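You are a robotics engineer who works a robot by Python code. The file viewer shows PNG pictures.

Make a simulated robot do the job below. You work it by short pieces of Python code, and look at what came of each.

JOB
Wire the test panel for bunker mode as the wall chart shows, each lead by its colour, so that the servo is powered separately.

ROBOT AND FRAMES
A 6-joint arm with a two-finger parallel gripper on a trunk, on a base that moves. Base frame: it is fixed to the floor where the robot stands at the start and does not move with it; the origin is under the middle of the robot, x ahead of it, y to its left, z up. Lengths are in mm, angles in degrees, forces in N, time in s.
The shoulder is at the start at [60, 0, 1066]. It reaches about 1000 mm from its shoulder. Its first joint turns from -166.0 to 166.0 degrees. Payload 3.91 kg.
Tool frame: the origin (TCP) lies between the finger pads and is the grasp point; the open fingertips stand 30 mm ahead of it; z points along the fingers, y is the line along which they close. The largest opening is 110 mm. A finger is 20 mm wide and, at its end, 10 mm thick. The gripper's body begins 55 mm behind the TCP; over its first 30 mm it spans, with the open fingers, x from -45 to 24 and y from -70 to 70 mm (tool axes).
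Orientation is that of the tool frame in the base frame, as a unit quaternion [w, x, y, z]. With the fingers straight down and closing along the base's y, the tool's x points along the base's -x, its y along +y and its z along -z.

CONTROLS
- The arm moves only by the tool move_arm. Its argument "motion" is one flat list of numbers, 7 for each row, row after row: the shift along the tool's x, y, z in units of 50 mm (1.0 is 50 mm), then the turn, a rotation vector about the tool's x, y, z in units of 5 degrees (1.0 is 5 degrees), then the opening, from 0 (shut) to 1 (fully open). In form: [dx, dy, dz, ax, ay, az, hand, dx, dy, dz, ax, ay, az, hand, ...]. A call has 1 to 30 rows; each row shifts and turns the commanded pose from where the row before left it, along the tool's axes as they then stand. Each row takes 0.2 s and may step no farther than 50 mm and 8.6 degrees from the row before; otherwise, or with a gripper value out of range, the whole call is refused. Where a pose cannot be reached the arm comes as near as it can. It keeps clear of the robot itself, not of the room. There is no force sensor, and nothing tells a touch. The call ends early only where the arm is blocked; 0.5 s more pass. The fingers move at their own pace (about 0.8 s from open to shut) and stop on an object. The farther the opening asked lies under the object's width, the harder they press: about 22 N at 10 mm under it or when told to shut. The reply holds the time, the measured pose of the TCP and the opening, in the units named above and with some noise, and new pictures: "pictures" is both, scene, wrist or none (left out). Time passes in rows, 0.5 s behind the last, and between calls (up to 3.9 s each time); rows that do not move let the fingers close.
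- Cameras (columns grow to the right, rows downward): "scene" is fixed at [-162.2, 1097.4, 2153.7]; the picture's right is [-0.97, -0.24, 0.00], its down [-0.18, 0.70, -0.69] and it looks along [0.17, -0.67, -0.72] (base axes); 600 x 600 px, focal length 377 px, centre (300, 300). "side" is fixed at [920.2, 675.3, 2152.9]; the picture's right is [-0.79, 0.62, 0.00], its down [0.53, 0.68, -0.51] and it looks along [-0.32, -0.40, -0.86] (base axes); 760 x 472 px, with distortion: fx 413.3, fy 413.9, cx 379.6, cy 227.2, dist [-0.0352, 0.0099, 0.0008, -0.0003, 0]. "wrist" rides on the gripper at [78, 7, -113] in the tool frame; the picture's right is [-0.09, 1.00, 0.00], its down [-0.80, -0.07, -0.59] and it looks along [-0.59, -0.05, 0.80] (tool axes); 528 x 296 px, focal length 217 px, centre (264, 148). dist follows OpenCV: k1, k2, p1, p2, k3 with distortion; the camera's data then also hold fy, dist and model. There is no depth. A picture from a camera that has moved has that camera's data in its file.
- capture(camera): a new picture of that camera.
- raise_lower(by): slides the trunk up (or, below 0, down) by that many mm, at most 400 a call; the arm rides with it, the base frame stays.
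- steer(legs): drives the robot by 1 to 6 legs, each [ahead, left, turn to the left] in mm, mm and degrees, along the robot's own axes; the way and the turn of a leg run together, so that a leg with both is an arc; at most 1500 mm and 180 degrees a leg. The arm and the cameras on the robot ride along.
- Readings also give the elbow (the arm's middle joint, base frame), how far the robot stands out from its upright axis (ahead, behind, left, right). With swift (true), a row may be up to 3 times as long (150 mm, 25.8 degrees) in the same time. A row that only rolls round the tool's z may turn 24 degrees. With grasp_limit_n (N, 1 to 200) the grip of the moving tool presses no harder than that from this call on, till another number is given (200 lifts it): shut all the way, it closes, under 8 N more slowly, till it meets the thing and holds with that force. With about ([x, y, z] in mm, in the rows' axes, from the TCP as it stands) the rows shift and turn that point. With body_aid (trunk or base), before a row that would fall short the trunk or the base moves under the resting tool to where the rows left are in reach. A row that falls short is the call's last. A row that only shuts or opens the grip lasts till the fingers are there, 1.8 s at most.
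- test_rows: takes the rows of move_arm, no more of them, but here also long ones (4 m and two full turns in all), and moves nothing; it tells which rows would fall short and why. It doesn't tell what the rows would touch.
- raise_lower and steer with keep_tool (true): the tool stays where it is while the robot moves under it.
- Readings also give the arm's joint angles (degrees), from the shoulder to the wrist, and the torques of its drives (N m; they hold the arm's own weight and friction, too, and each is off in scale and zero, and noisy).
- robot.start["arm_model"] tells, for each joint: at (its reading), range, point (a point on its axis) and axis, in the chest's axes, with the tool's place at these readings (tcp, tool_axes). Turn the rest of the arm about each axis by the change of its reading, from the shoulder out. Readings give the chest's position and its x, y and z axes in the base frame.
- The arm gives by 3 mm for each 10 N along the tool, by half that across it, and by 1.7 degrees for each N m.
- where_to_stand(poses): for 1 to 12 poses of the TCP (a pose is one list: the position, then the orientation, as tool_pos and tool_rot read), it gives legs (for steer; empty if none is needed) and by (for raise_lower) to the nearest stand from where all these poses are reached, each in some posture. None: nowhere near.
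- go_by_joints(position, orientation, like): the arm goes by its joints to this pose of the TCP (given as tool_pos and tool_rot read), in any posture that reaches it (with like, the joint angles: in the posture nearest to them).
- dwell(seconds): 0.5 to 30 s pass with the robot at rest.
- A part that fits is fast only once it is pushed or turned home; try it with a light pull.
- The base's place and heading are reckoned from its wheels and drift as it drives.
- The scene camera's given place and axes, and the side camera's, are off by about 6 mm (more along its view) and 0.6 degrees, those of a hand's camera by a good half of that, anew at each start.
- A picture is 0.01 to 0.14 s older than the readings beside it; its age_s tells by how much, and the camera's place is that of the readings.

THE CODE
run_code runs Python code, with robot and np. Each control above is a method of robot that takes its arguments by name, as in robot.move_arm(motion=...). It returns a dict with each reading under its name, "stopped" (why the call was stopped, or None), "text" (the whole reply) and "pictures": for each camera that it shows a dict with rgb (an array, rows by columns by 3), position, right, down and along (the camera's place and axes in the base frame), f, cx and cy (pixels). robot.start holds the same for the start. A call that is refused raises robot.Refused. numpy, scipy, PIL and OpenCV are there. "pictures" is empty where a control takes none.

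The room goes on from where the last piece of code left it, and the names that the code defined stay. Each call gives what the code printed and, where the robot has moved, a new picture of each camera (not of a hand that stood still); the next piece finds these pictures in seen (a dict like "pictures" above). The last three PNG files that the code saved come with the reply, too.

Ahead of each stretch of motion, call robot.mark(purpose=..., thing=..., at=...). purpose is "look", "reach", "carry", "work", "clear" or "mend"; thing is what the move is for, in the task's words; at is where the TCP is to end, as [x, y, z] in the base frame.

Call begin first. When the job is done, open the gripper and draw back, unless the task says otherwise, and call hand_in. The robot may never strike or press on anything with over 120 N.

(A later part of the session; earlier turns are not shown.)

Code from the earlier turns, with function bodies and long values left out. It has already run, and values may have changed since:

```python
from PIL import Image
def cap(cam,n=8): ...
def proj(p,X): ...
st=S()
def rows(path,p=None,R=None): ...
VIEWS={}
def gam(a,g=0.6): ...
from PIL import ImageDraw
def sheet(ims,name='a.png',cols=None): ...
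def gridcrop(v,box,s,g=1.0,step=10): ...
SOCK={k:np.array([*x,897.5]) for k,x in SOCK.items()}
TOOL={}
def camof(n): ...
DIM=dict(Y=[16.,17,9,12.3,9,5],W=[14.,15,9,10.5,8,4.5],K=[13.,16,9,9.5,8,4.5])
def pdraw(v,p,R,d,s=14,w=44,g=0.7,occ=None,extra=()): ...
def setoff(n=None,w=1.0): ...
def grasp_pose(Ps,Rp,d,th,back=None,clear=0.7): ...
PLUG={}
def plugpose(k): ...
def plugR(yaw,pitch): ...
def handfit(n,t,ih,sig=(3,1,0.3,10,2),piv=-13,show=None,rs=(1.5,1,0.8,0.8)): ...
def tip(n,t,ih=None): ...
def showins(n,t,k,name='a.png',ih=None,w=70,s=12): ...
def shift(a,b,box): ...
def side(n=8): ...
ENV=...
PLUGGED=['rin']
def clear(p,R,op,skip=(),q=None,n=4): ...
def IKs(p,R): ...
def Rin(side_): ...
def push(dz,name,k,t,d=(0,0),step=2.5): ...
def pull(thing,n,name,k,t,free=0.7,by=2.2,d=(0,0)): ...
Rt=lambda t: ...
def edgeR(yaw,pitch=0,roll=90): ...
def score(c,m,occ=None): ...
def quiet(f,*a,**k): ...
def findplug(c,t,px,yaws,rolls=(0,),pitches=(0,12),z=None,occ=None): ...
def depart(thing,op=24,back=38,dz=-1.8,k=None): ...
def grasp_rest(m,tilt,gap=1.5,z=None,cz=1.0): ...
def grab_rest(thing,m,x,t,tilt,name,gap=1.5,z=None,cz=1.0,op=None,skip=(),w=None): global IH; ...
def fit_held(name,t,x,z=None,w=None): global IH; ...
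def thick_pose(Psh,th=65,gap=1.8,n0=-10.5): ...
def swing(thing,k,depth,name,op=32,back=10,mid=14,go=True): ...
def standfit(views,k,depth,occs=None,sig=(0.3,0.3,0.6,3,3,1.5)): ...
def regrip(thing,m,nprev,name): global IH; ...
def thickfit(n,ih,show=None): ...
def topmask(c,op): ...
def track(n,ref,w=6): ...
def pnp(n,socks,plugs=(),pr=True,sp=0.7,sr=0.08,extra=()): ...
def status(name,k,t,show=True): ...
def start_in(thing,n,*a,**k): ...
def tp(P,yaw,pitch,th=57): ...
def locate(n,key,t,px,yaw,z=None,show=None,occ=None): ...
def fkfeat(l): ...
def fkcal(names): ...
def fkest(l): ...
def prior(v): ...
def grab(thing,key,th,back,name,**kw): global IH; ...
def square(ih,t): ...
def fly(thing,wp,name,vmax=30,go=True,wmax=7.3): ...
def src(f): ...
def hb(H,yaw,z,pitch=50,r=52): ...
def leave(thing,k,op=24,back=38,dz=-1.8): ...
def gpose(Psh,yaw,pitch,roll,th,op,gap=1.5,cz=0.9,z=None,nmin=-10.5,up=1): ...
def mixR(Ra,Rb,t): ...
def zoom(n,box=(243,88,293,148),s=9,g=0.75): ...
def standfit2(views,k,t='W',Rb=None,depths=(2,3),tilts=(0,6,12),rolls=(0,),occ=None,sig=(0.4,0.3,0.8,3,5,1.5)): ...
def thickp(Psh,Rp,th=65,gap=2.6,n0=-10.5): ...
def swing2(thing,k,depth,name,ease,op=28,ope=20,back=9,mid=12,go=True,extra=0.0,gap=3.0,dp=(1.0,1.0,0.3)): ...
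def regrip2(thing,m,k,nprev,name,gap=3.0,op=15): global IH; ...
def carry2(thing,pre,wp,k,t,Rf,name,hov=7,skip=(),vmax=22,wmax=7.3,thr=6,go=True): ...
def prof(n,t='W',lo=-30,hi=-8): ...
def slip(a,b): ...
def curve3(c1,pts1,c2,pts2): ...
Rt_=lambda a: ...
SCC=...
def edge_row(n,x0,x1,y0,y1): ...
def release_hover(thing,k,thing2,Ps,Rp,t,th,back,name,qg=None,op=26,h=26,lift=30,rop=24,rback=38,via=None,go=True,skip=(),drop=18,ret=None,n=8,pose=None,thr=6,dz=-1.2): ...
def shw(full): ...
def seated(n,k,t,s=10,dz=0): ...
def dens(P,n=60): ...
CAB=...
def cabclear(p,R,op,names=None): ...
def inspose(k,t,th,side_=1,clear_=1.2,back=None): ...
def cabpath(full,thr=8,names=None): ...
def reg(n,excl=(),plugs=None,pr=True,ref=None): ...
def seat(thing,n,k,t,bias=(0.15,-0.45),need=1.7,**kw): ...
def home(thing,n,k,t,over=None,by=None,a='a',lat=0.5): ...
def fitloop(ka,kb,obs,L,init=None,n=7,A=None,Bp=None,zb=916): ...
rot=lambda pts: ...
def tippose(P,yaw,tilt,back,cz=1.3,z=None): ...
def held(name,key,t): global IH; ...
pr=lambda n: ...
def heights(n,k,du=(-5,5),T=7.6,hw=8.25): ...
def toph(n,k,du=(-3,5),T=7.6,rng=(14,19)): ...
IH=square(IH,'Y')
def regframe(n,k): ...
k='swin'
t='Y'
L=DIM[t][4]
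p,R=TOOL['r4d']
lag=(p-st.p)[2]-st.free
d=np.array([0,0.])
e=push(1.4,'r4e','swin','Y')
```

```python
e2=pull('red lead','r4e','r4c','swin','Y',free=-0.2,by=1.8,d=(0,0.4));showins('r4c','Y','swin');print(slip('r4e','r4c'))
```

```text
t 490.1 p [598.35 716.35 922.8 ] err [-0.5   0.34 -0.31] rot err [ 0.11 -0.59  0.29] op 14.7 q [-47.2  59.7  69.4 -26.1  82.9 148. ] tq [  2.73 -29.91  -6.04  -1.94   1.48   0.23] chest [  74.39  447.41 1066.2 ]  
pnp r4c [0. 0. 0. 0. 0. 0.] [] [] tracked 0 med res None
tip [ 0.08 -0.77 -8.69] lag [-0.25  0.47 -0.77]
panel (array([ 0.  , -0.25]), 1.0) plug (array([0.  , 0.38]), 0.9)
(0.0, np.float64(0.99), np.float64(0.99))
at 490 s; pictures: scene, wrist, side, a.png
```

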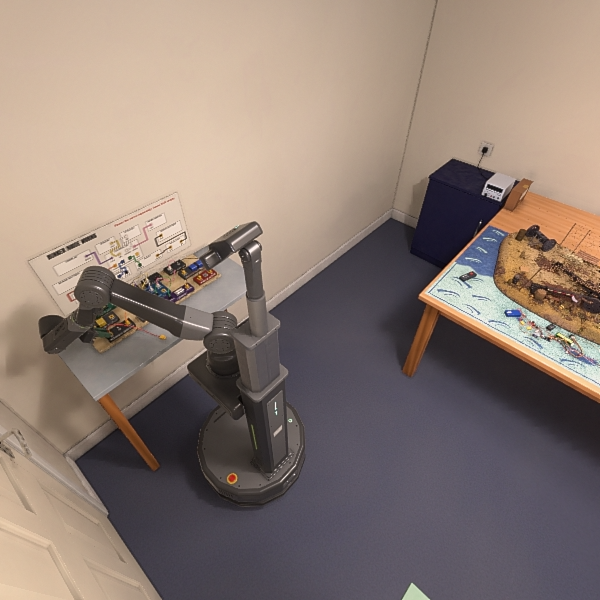

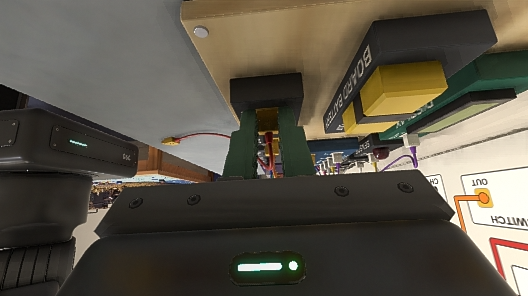

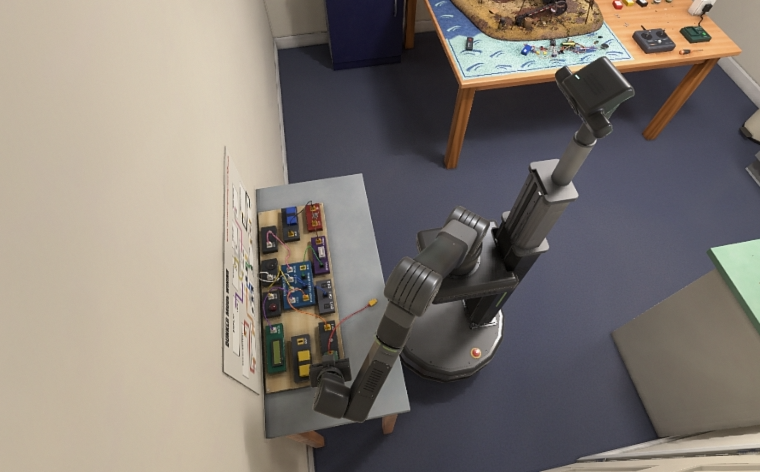

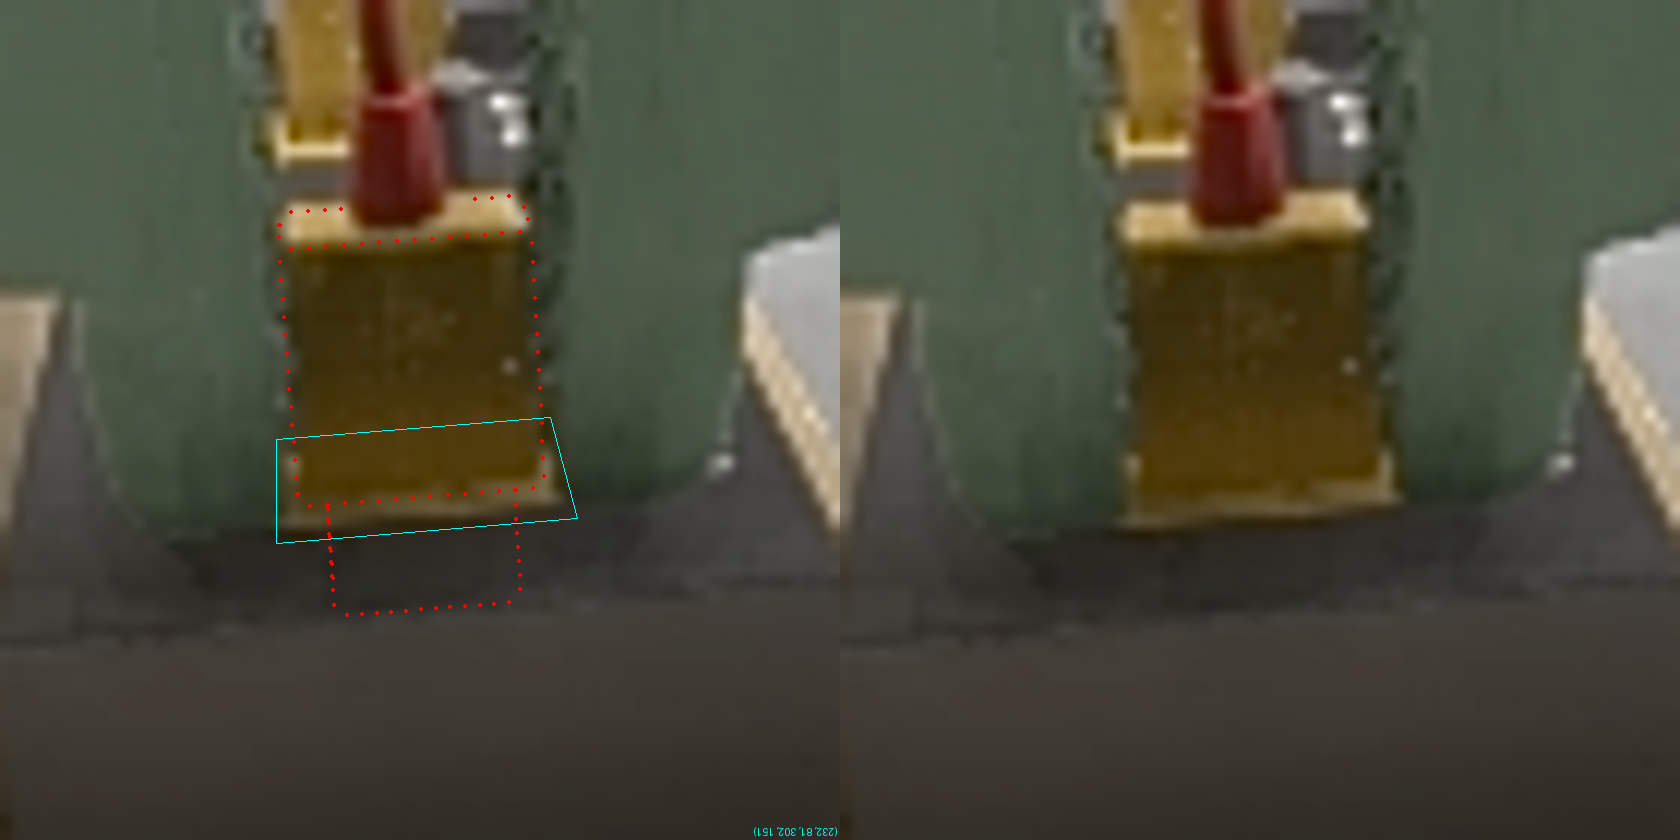

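```python
PLUGGED.append('swin');st.ref=None
sd=side(14);sc=dict(SCC,rgb=cap('scene',14)['rgb'])
sheet([gridcrop(sd,(320,290,385,360),10),gridcrop(sc,(115,305,175,350),10,g=0.8),gridcrop(VIEWS['r4c'],(155,118,235,158),8)]);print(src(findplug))
```

```text
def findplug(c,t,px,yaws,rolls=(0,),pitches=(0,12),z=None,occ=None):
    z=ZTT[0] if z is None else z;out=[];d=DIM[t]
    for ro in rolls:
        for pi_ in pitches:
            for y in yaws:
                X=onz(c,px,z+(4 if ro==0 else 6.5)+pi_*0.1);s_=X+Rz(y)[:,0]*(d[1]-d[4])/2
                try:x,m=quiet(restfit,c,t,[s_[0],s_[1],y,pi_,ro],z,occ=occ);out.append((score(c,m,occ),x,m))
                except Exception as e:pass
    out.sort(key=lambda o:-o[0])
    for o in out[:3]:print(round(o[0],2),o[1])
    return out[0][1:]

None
at 490 s; pictures: a.png
```

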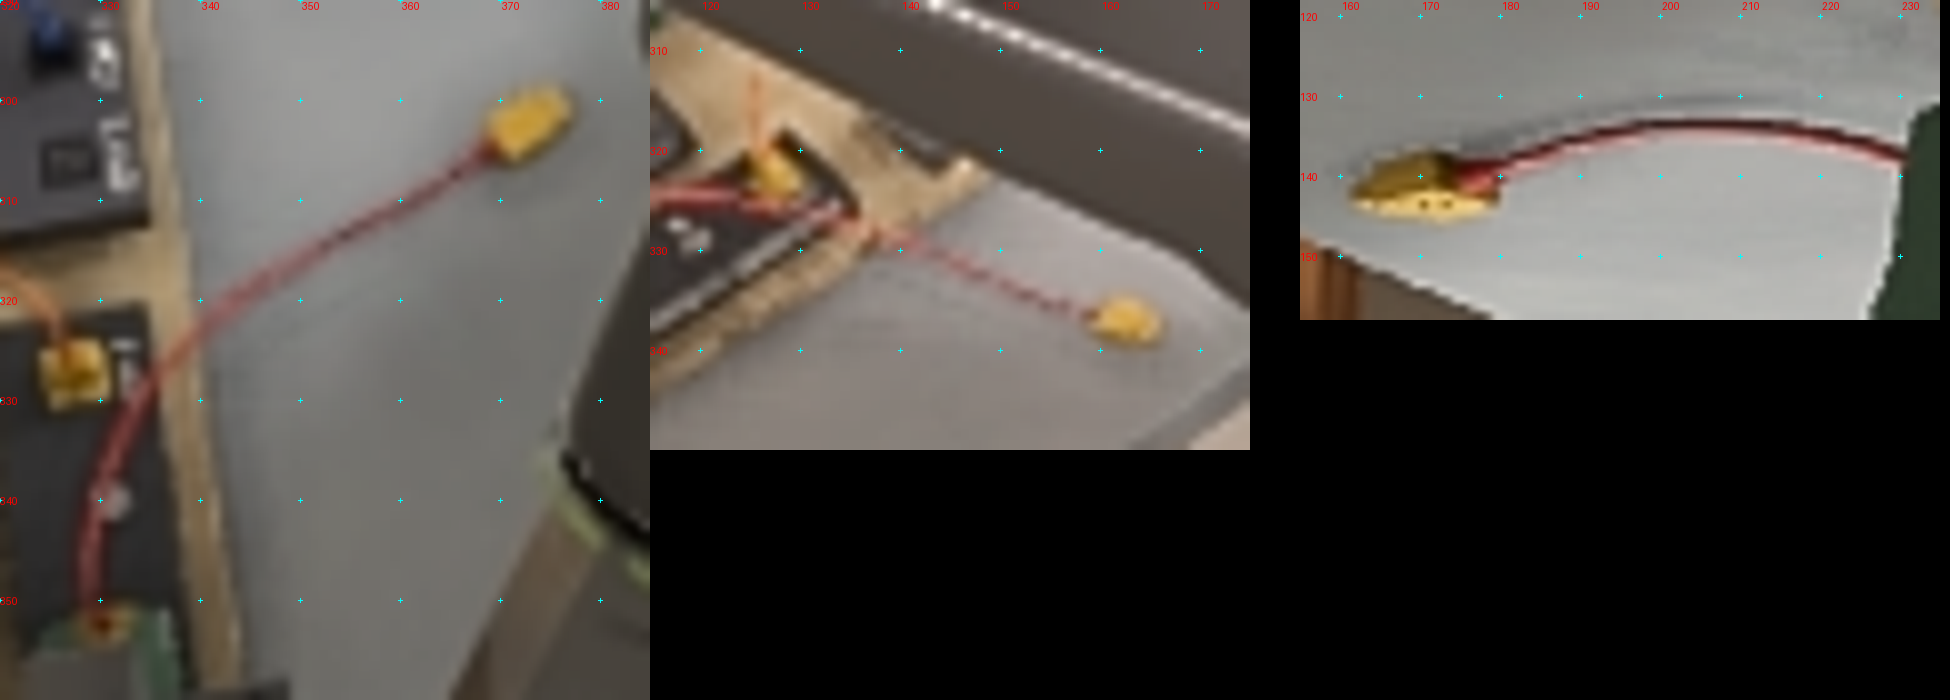

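```python
x,m=findplug(sd,'Y',(372.8,302.3),(-160,-150,-140),pitches=(0,))
c4=camof('r4c');x2,m2=findplug(c4,'Y',(170,141.5),(-160,-150,-140),pitches=(0,))
sheet([pdraw(sd,*m,s=16,w=30),pdraw(c4,*m2,s=14,w=40),pdraw(c4,*m,s=14,w=40)])
Xr=m[0]-m[1][:,0]*26
obs=[(sd,[(366,306.5),(360,310.5),(350,316),(342,321.5),(336,327),(332,334),(329.5,341),(329,347)],1.0),(sc,[(158,336.3),(150,333),(142,329.5),(135,327),(127,325.3),(120,324.3),(116,324.3)],1.0),(c4,[(182,138.5),(190,135.7),(200,133.8),(210,133.8),(220,135.3),(229,138)],0.6)]
t_=np.linspace(0,1,120)
X=fitloop('swin',None,obs,240,init=[30,-20,20],Bp=Xr-[0,0,4]);CAB['red']=X;print(X[::10].round())
```

```text
0.62 [ 437.22  545.48 -158.19   -6.67   15.88]
0.61 [ 437.44  544.93 -155.35   -4.94   14.83]
0.61 [ 437.41  545.12 -155.9    -5.47   15.83]
0.62 [ 443.04  550.48 -155.03    3.5    -5.78]
0.6 [ 443.55  551.16 -154.53    3.53   -6.71]
0.59 [ 444.3   552.55 -154.57    3.81   -8.26]
cost 14.6
[[598. 693. 916.]
 [597. 684. 930.]
 [593. 666. 935.]
 [585. 648. 929.]
 [576. 632. 918.]
 [567. 618. 906.]
 [557. 605. 892.]
 [544. 593. 880.]
 [528. 583. 871.]
 [510. 574. 865.]
 [490. 568. 864.]
 [470. 560. 866.]]
at 490 s; pictures: a.png
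```

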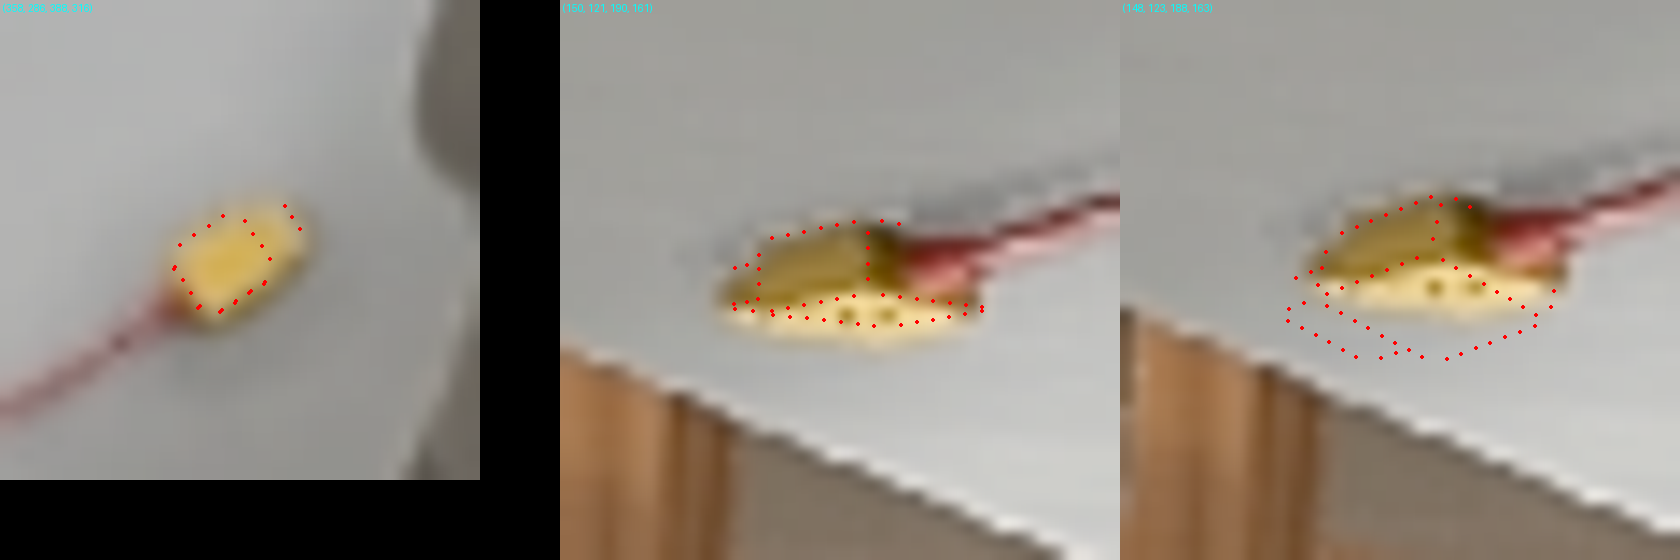

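```python
PLUG['red_f']=('Y',np.array([438.5,547,-156.]));Ps,Rp,d=plugpose('red_f')
for th in (50,47):
    back=20*np.cos(np.radians(th))+1;pg,Rg=grasp_pose(Ps,Rp,DIM['Y'],th,back=back);print(th,clear(pg,Rg,26),cabclear(pg,Rg,26)[:3])
th=50;back=20*np.cos(np.radians(th))+1
dp0=st.dp.copy();st.dp=np.array([0.8,-0.2,0.2]);st.dr=np.radians([0,-0.45,0.3])
full=release_hover('red lead','swin','red lead',Ps,Rp,'Y',th,back,'r5',rback=42,via=[-25,10,38],go=False,qg=[-30,50,95,-30,70,10],dz=-1.0);cabpath(full[3:],thr=14);shw(full)
```

```text
50 [(0.8, 'fing', 'table'), (23.4, 'wrist', 'Bswout'), (23.5, 'motor', 'rx'), (23.5, 'motor', 'sw')] [(np.float64(10.3), 'wrist', 'orange', [613.0, 592.0, 942.0]), (np.float64(12.1), 'fR', 'red', [462.0, 556.0, 864.0]), (np.float64(45.4), 'body', 'blue', [590.0, 505.0, 916.0])]
47 [(0.8, 'fing', 'table'), (26.1, 'motor', 'rx'), (28.8, 'motor', 'board'), (28.9, 'motor', 'sw')] [(np.float64(12.2), 'fR', 'red', [462.0, 556.0, 864.0]), (np.float64(19.0), 'wrist', 'orange', [611.0, 594.0, 941.0]), (np.float64(48.0), 'body', 'blue', [590.0, 505.0, 916.0])]
postures [array([-29.,  54.,  87.,   3.,  89.,   2.])] grasp clearance [(0.8, 'fing', 'table'), (23.4, 'wrist', 'Bswout'), (23.5, 'motor', 'rx'), (23.5, 'motor', 'sw')]
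rows 23 qmin [-49.  49.  64. -26.  84.   2.] qmax [-29.  60.  87.   3.  95. 148.] end [-29.  54.  87.   3.  89.   2.] maxstep 9.0 OK
  near (0, [(2.3, 'fing', 'sw')])
  near (1, [(2.2, 'fing', 'sw')])
[599. 716. 922.] [-0.02 -0.64 -0.76] [ 0.01  0.76 -0.64] 0
[599. 716. 922.] [-0.02 -0.64 -0.76] [ 0.01  0.76 -0.64] 24
[599. 728. 937.] [-0.02 -0.64 -0.76] [ 0.01  0.76 -0.64] 24
[600. 743. 954.] [-0.02 -0.64 -0.76] [ 0.01  0.76 -0.64] 24
[592. 738. 958.] [-0.05 -0.64 -0.77] [-0.07  0.77 -0.64] 24
[579. 730. 965.] [-0.09 -0.63 -0.77] [-0.2   0.77 -0.61] 24
[568. 721. 970.] [-0.13 -0.63 -0.77] [-0.33  0.76 -0.57] 24
[556. 712. 974.] [-0.18 -0.62 -0.76] [-0.44  0.74 -0.5 ] 24
[546. 703. 977.] [-0.22 -0.61 -0.76] [-0.55  0.72 -0.42] 25
[536. 694. 980.] [-0.26 -0.6  -0.76] [-0.64  0.7  -0.32] 25
[526. 684. 981.] [-0.31 -0.59 -0.75] [-0.72  0.66 -0.22] 25
[517. 674. 981.] [-0.35 -0.57 -0.75] [-0.78  0.62 -0.1 ] 25
[509. 664. 981.] [-0.39 -0.55 -0.74] [-0.83  0.56  0.02] 25
[502. 653. 980.] [-0.43 -0.53 -0.73] [-0.85  0.5   0.14] 25
[495. 642. 977.] [-0.47 -0.51 -0.72] [-0.86  0.43  0.26] 25
[489. 631. 973.] [-0.51 -0.48 -0.71] [-0.86  0.35  0.37] 25
[483. 620. 968.] [-0.55 -0.46 -0.7 ] [-0.84  0.26  0.48] 25
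[478. 608. 963.] [-0.58 -0.43 -0.69] [-0.8   0.17  0.57] 26
[474. 596. 956.] [-0.62 -0.4  -0.68] [-0.76  0.06  0.65] 26
[470. 583. 949.] [-0.65 -0.37 -0.67] [-0.7  -0.04  0.71] 26
[467. 567. 942.] [-0.68 -0.34 -0.65] [-0.64 -0.16  0.75] 26
[465. 560. 932.] [-0.71 -0.31 -0.64] [-0.59 -0.25  0.77] 26
[465. 560. 913.] [-0.71 -0.31 -0.64] [-0.58 -0.26  0.77] 26
at 490 s; pictures: none, as the robot has not moved
```

```python
for th_ in (48,50,53):
    b_=20*np.cos(np.radians(th_))+1;pg,Rg=grasp_pose(Ps,Rp,DIM['Y'],th_,back=b_,clear=1.2);ih=[Rg.T@(Ps-pg),Rg.T@Rp];R_=Rin(1)@ih[1].T;p_=SOCK['bb']-R_@ih[0]
    print(th_,clear(p_,R_,24,n=5),cabclear(p_,R_,24)[:2],[q.round() for q in IKs(p_,R_)])
full=release_hover('red lead','swin','red lead',Ps,Rp,'Y',th,back,'r5',rback=42,via=[-25,10,38],go=True,qg=[-30,50,95,-30,70,10],dz=-1.0)
reg('r5r');print(toph('r5r','swin'))
sheet([Image.fromarray(VIEWS[n]['rgb']).resize((1320,740),Image.BICUBIC).rotate(180) for n in('r5r','r5')],'b.png',cols=1)
```

```text
48 [(1.8, 'fing', 'bb'), (2.8, 'fing', 'bbc'), (23.3, 'fing', 'board'), (28.5, 'fing', 'disp'), (32.7, 'fing', 'table')] [(np.float64(45.2), 'body', 'red', [598.0, 688.0, 926.0]), (np.float64(68.6), 'fR', 'orange', [597.0, 611.0, 916.0])] [array([-39.,  65.,  60., -32.,  85., 140.]), array([-29.,  64.,  51., 144., -89., -53.])]
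50 [(1.8, 'fing', 'bb'), (3.0, 'fing', 'bbc'), (23.3, 'fing', 'board'), (28.5, 'fing', 'disp'), (32.7, 'fing', 'table')] [(np.float64(45.5), 'body', 'red', [597.0, 687.0, 928.0]), (np.float64(68.7), 'fR', 'orange', [597.0, 611.0, 916.0])] [array([-38.,  64.,  61., -31.,  83., 139.]), array([-29.,  63.,  52., 146., -88., -53.])]
53 [(1.8, 'fing', 'bb'), (3.3, 'fing', 'bbc'), (23.3, 'fing', 'board'), (28.5, 'fing', 'disp'), (32.7, 'fing', 'table')] [(np.float64(46.0), 'body', 'red', [597.0, 687.0, 928.0]), (np.float64(68.8), 'fR', 'orange', [597.0, 611.0, 916.0])] [array([-38.,  63.,  62., -29.,  81., 139.]), array([-28.,  62.,  53., 148., -85., -54.])]
postures [array([-29.,  54.,  87.,   3.,  89.,   2.])] grasp clearance [(0.8, 'fing', 'table'), (23.4, 'wrist', 'Bswout'), (23.5, 'motor', 'rx'), (23.5, 'motor', 'sw')]
rows 23 qmin [-49.  49.  64. -26.  84.   2.] qmax [-29.  60.  87.   3.  95. 148.] end [-29.  54.  87.   3.  89.   2.] maxstep 9.0 OK
  near (0, [(2.3, 'fing', 'sw')])
  near (1, [(2.2, 'fing', 'sw')])
every row is in reach 23
t 491.8 p [600.07 742.38 956.9 ] err [ 0.42 -0.68  2.68] rot err [ 0.05 -0.47  0.14] op 23.6 q [-48.9  58.9  64.5 -25.1  89.  146.6] tq [  1.39 -28.13  -7.18  -1.3    0.62   0.15] chest [  74.08  447.14 1066.6 ]  
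t 496.0 p [466.01 559.61 913.  ] err [ 0.53  0.04 -0.12] rot err [-0.08 -0.37  0.04] op 25.3 q [-28.8  54.   87.    3.   89.    2.6] tq [  0.55 -23.97  -3.53  -0.73   0.72   0.25] chest [  74.4   446.97 1067.1 ]  
pnp r5 [0. 0. 0. 0. 0. 0.] [] [] tracked 0 med res None
pnp r5r [0. 0. 0. 0. 0. 0.] [] [] tracked 0 med res None
(np.float64(17.15), np.float64(16.29))
at 496 s; pictures: scene, wrist, side, b.png
```

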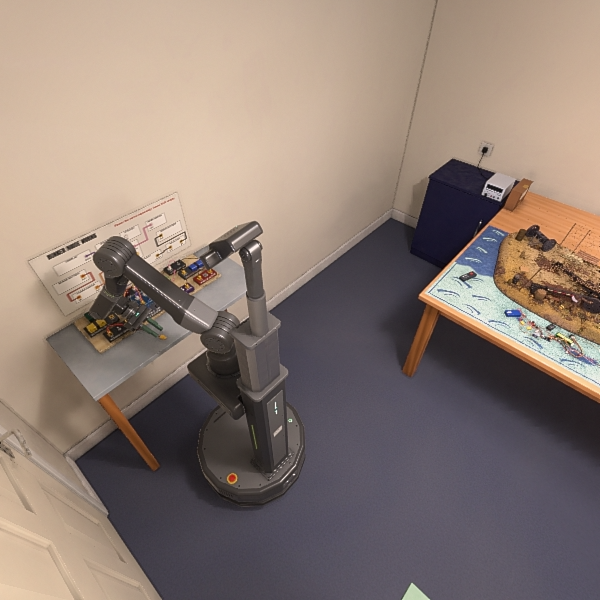

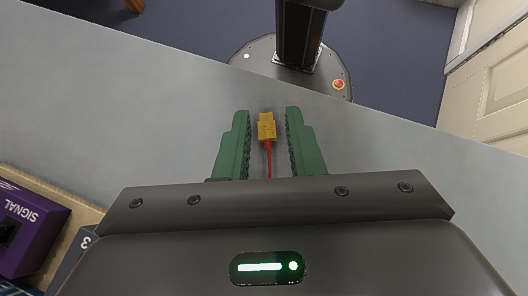

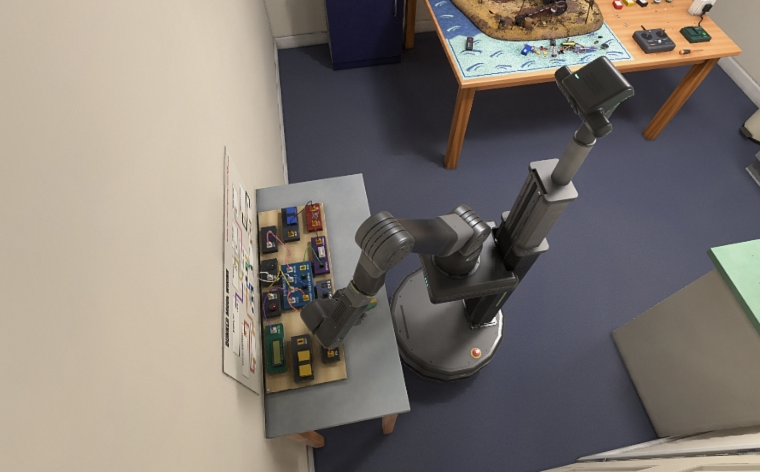

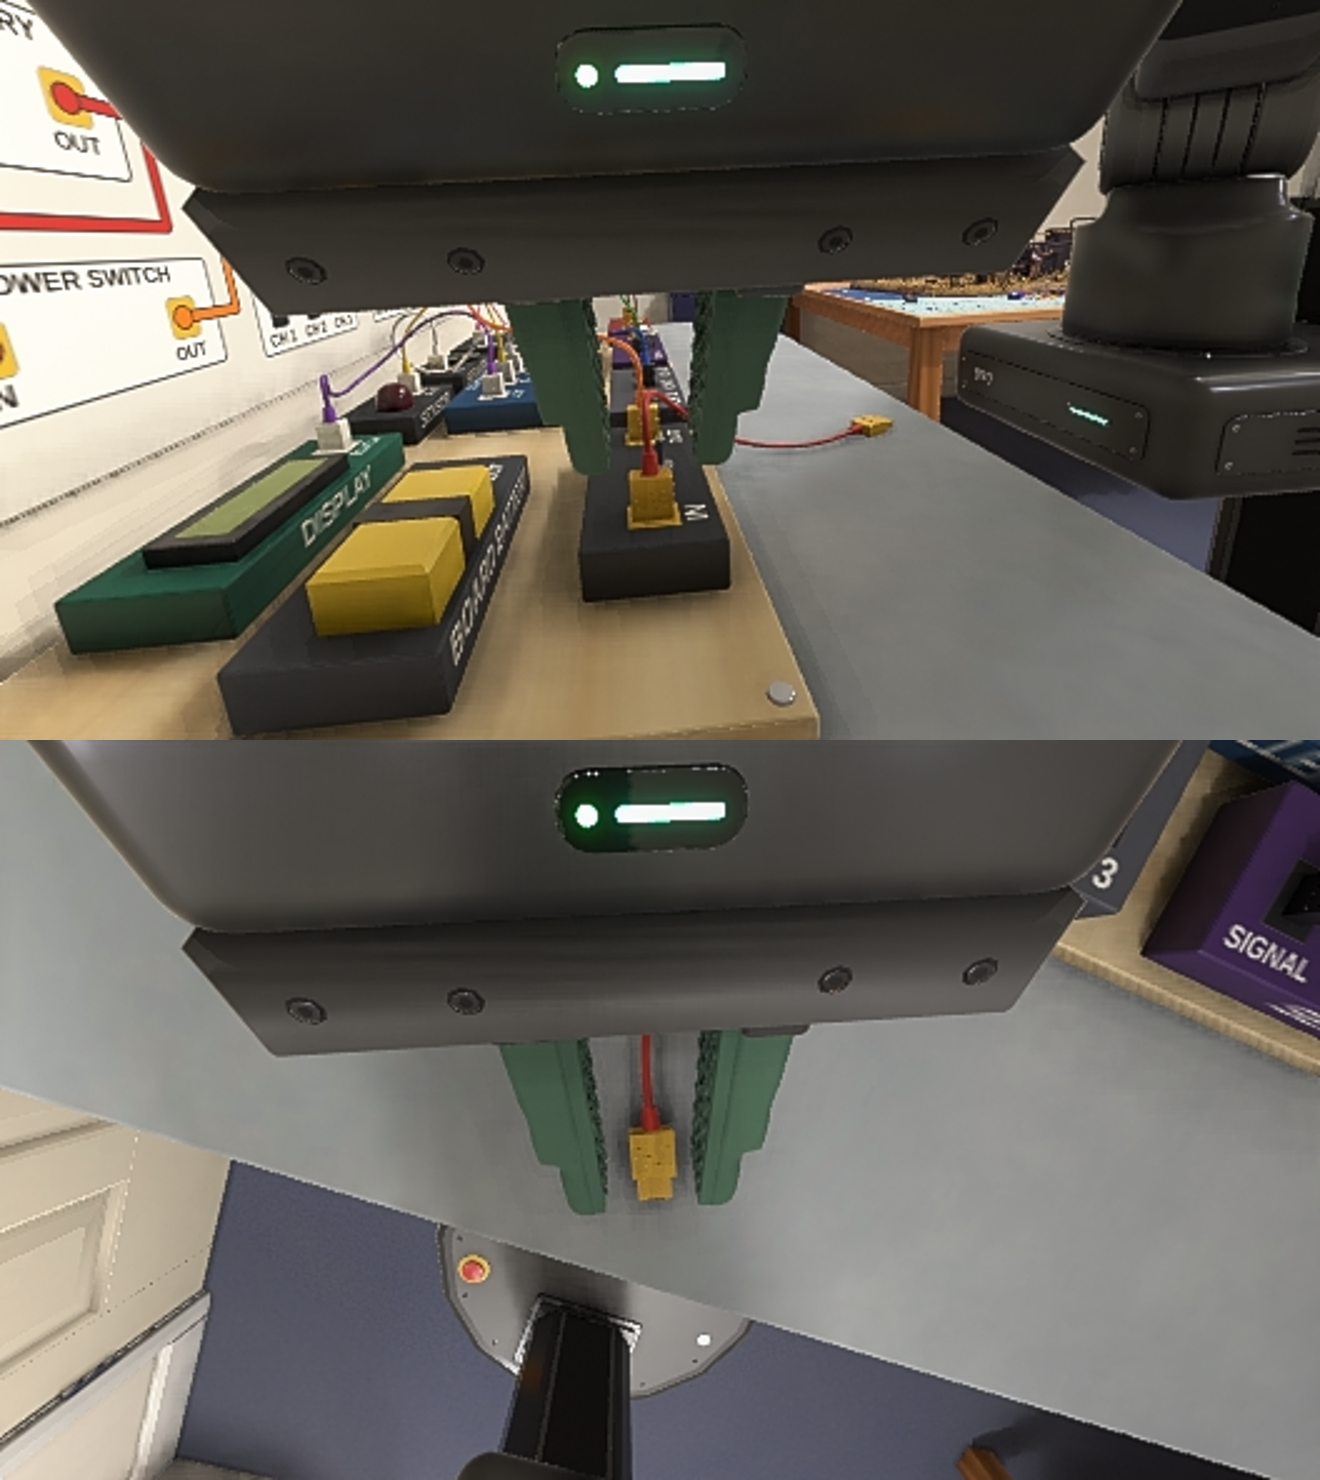

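```python
ims=[];locate('r5','red_f','Y',(266.5,128.5),-156,show=ims);print(ENV['bbc'],ENV['bb'])
def boxdraw(c,lo,hi,box,s):
    im=Image.fromarray(gam(c['rgb'],0.8)).crop(box).resize(((box[2]-box[0])*s,(box[3]-box[1])*s),Image.BICUBIC);d=ImageDraw.Draw(im)
    P=np.array([[x,y,z] for x in(lo[0],hi[0]) for y in(lo[1],hi[1]) for z in(lo[2],hi[2])]);uv=(proj(c,P)-box[:2])*s
    for i in range(8):
        for j in(1,2,4):
            if not i&j:d.line([*uv[i],*uv[i|j]],fill='cyan')
    return im
lo,hi=ENV['bbc'];lo=np.array([lo[0],lo[1],890.5])
ims+=[boxdraw(camof('r5r'),lo,hi,(305,30,425,130),6).rotate(180),boxdraw(sd,lo,hi,(285,332,320,385),12)];sheet(ims)
```

```text
red_f 0.69 [ 438.12  544.48 -156.27]
(array([662., 668., 850.]), array([704., 750., 909.])) (array([657., 620., 850.]), array([712. , 756. , 890.5]))
at 496 s; pictures: none, as the robot has not moved
```

```python
sheet([i.resize((int(i.width*600/i.height),600)) for i in ims[1:]],'a.png');ims[0].save('b.png')
```

```text
at 496 s; pictures: a.png, b.png
```

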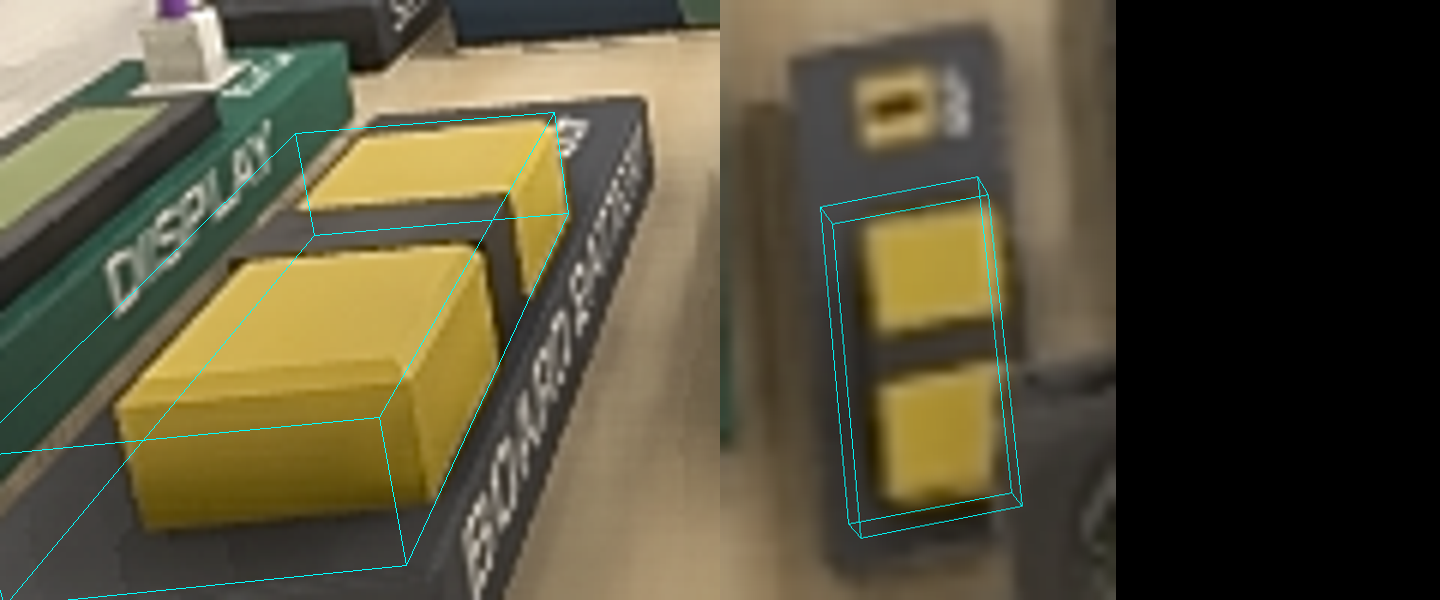

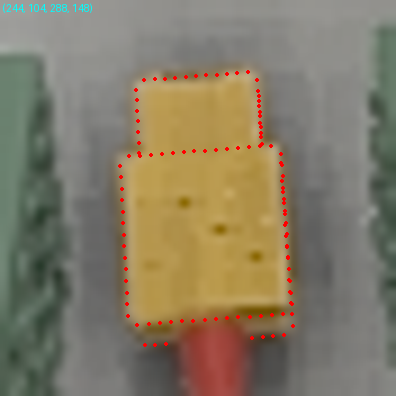

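```python
setoff('r5');grab('red lead','red_f',50,back,'r6',clear_=1.2);print(st.op)
```

```text
offset [ 0.89 -0.14  0.33] [-0.16 -0.37  0.05]
grasp clearance [(1.3, 'fing', 'table'), (21.9, 'motor', 'rx'), (23.9, 'wrist', 'Bswout'), (24.9, 'motor', 'sw')]
rows 5 qmin [-29.  55.  87.   3.  86.   2.] qmax [-28.  57.  87.   3.  88.   2.] end [-28.  57.  87.   3.  86.   2.] maxstep 1.0 OK
t 497.6 p [465.83 555.89 887.8 ] err [ 0.76 -0.97  0.31] rot err [-0.33 -0.34  0.12] op 14.6 q [-28.5  56.9  87.    2.8  86.1   2.3] tq [  0.98 -24.22  -3.23  -0.63   0.85   0.24] chest [  74.36  446.83 1067.1 ]  
true-target [-0.23 -0.76  0.28]
pnp r6 [0. 0. 0. 0. 0. 0.] [] [] tracked 0 med res None
corner [450.54 549.22   1.52] [-0.23 -0.76  0.28]
0.56 [ 437.83  543.44 -157.26] [ 0.72 -0.18 39.25] [-129.87    0.85 -179.47] finger over shoulder 1.1430171798023774
fit [ 0.13  0.08  0.16  2.39 -0.28] +- [0.15 0.09 0.34 0.63 0.38] n [81] rms 0.61
14.6
at 498 s; pictures: scene, wrist, side, a.png
```

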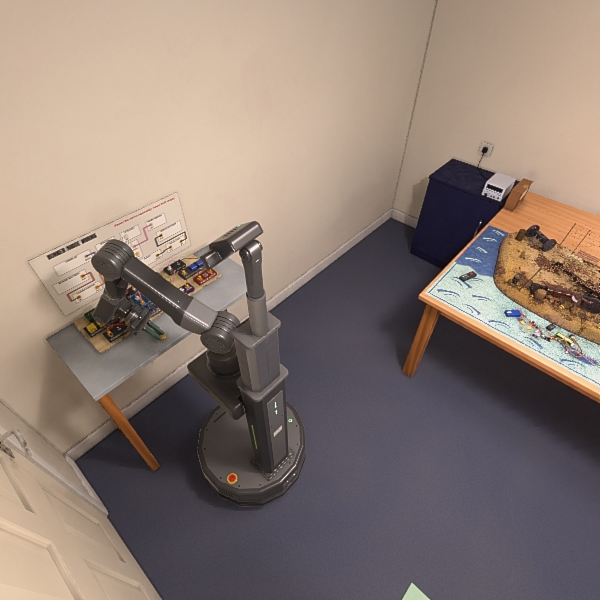

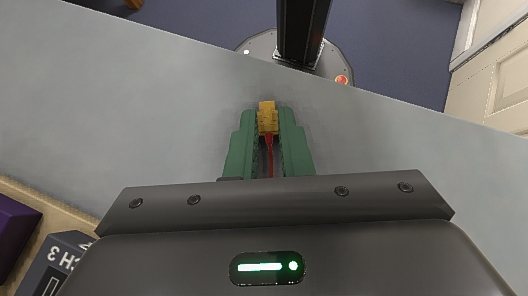

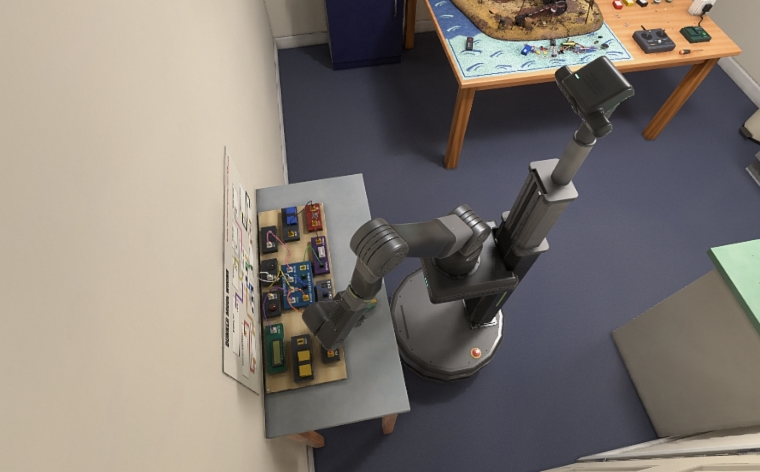

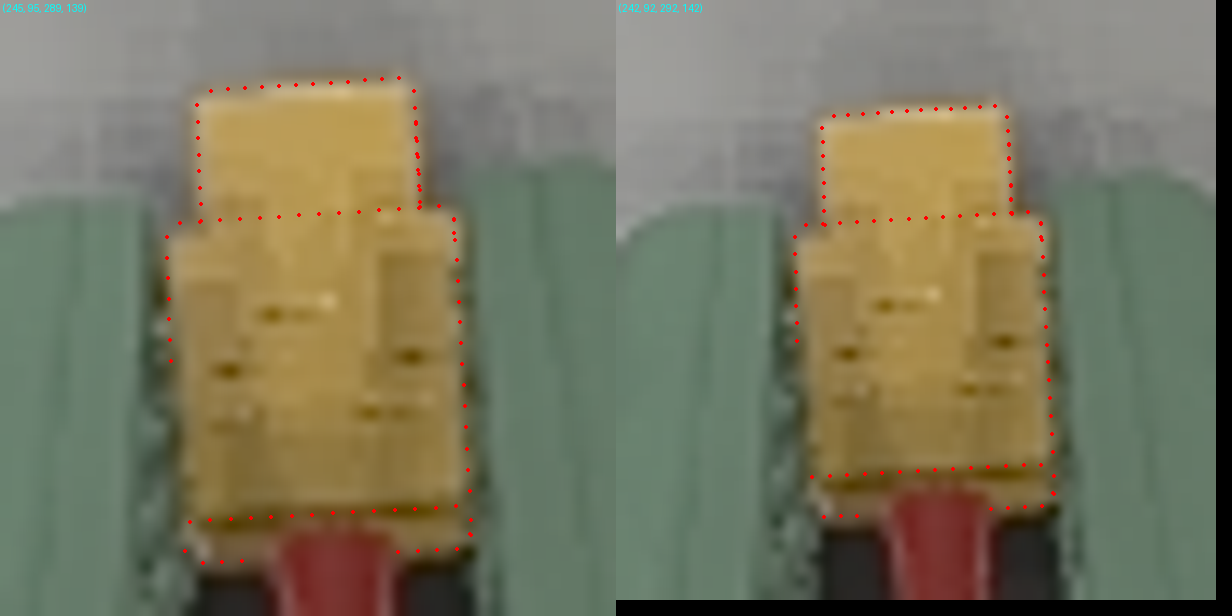

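```python
IH=square(IH,'Y');CAB.pop('red');st.dp=np.array([0.2,1.2,0.0]);st.dr=np.radians([0.0,-0.6,0.27])
wp=[((439,546,888),plugR(202,15)),((452,580,950),plugR(194,42)),((488,638,995),plugR(160,58)),((558,684,1012),plugR(121,70)),((634,680,996),plugR(98,80)),((676,648,958),plugR(91,87))]
path=carry2('red lead',[],wp,'bb','Y',Rin(1),'r7',hov=17,go=False,vmax=23);cabpath(path,thr=20)
for p,R,h in path:
    P=p+R@IH[0];print(P.round(),R[:,2].round(2),round(np.linalg.norm(P-(R@IH[1])[:,0]*25-(SOCK['swin']+[0,0,25]))))
print(robot.test_rows(motion=rows(path[:30]))['text'])
```

```text
rows 27 qmin [-47.  22.  60. -30.  50.   2.] qmax [-28.  62. 106.   4.  87. 138.] end [-38.  62.  60. -30.  86. 138.] maxstep 11.0 OK
[437. 544. 870.] [-0.66 -0.28 -0.7 ] 201
[438. 544. 883.] [-0.58 -0.23 -0.78] 198
[440. 547. 898.] [-0.48 -0.18 -0.86] 193
[443. 555. 916.] [-0.38 -0.13 -0.91] 187
[447. 566. 934.] [-0.28 -0.08 -0.96] 181
[451. 578. 949.] [-0.16 -0.04 -0.99] 177
[454. 588. 960.] [-0.1  -0.02 -0.99] 174
[460. 600. 971.] [-0.05 -0.02 -1.  ] 169
[468. 612. 981.] [ 0.01 -0.02 -1.  ] 164
[477. 624. 988.] [ 0.06 -0.03 -1.  ] 158
[486. 636. 994.] [ 0.11 -0.05 -0.99] 153
[495. 646. 999.] [ 0.14 -0.08 -0.99] 148
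[ 506.  657. 1003.] [ 0.15 -0.13 -0.98] 142
[ 519.  668. 1007.] [ 0.16 -0.17 -0.97] 137
[ 533.  676. 1010.] [ 0.17 -0.22 -0.96] 132
[ 548.  682. 1011.] [ 0.17 -0.27 -0.95] 128
[ 565.  682. 1012.] [ 0.16 -0.32 -0.93] 124
[ 588.  682. 1009.] [ 0.13 -0.38 -0.91] 118
[ 612.  680. 1003.] [ 0.1  -0.44 -0.89] 114
[633. 679. 996.] [ 0.06 -0.49 -0.87] 112
[651. 671. 986.] [ 0.04 -0.53 -0.85] 112
[666. 657. 972.] [ 0.02 -0.57 -0.82] 113
[677. 645. 955.] [-0.  -0.6 -0.8] 113
[682. 639. 937.] [-0.01 -0.63 -0.78] 110
[684. 637. 927.] [-0.02 -0.64 -0.77] 109
[684. 637. 921.] [-0.02 -0.64 -0.77] 107
[684. 637. 917.] [-0.02 -0.64 -0.77] 106
every row is in reach
at 498 s; pictures: scene, wrist, side
```

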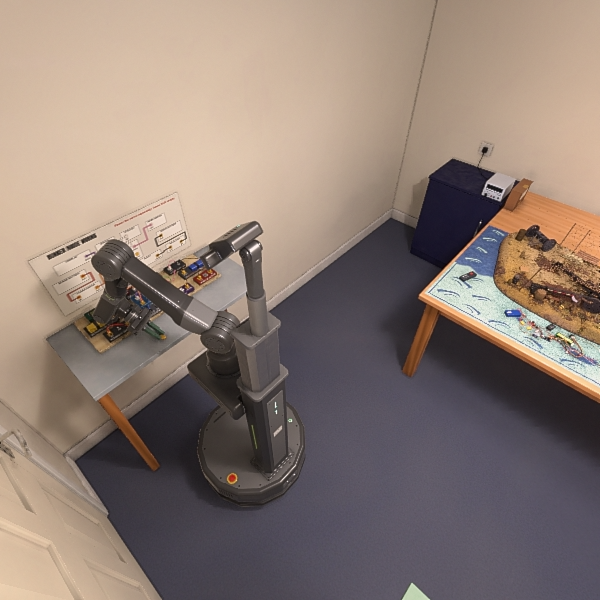

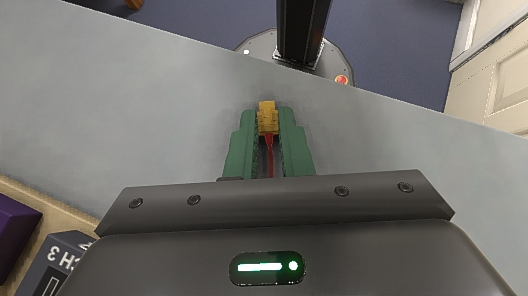

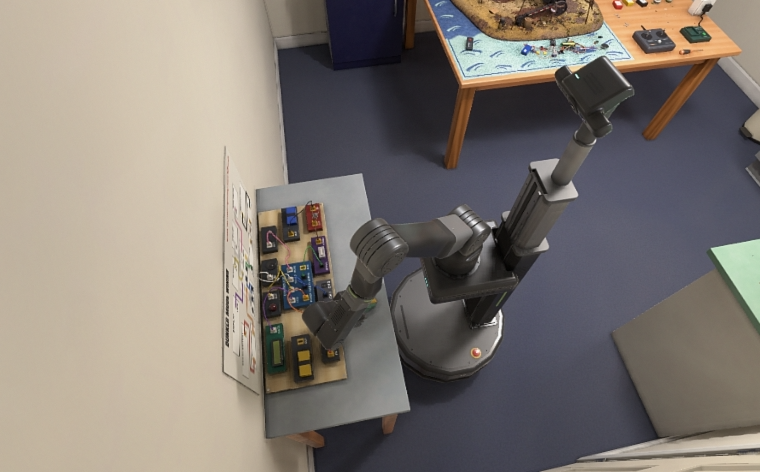

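```python
path=carry2('red lead',[],wp,'bb','Y',Rin(1),'r7',hov=17,vmax=23);handfit('r7','Y',IH)
sd=side(10);sheet([gridcrop(sd,(270,300,350,390),7),Image.fromarray(VIEWS['r7']['rgb']).crop((100,0,428,200)).resize((984,600),Image.BICUBIC).rotate(180)],'b.png');Image.open('b.png').resize((1640,525)).save('b.png')
```

```text
rows 27 qmin [-47.  22.  60. -30.  50.   2.] qmax [-28.  62. 106.   4.  87. 138.] end [-38.  62.  60. -30.  86. 138.] maxstep 11.0 OK
every row is in reach
t 503.3 p [683.04 661.96 949.6 ] err [-1.6   0.66  2.06] rot err [-0.19 -0.43  0.5 ] op 14.6 q [-38.1  61.5  60.8 -30.6  85.6 137.9] tq [  1.19 -29.06  -6.99  -1.32   0.42   0.25] chest [  74.61  447.42 1067.1 ]  
pnp r7 [ 0.3   0.06 -0.11  0.   -0.    0.  ] ['bb'] [] tracked 0 med res 0.2
tip [-0.48 -1.07 18.48]
r7 cam [ 0.41  0.34  0.48 -0.04  0.02  0.07] read [-1.33  0.37  0.68  0.03  0.07  0.08] 
    fk [-0.39 -1.04  2.92  0.07 -0.1  -0.02] cmd [ 0.27 -0.28 -1.38  0.22  0.5  -0.42]
fit [ 0.36  0.2  -0.2  -2.4   0.13] +- [0.15 0.14 0.37 0.67 0.48] n [78] rms 0.76
at 503 s; pictures: scene, wrist, side, a.png, b.png
```

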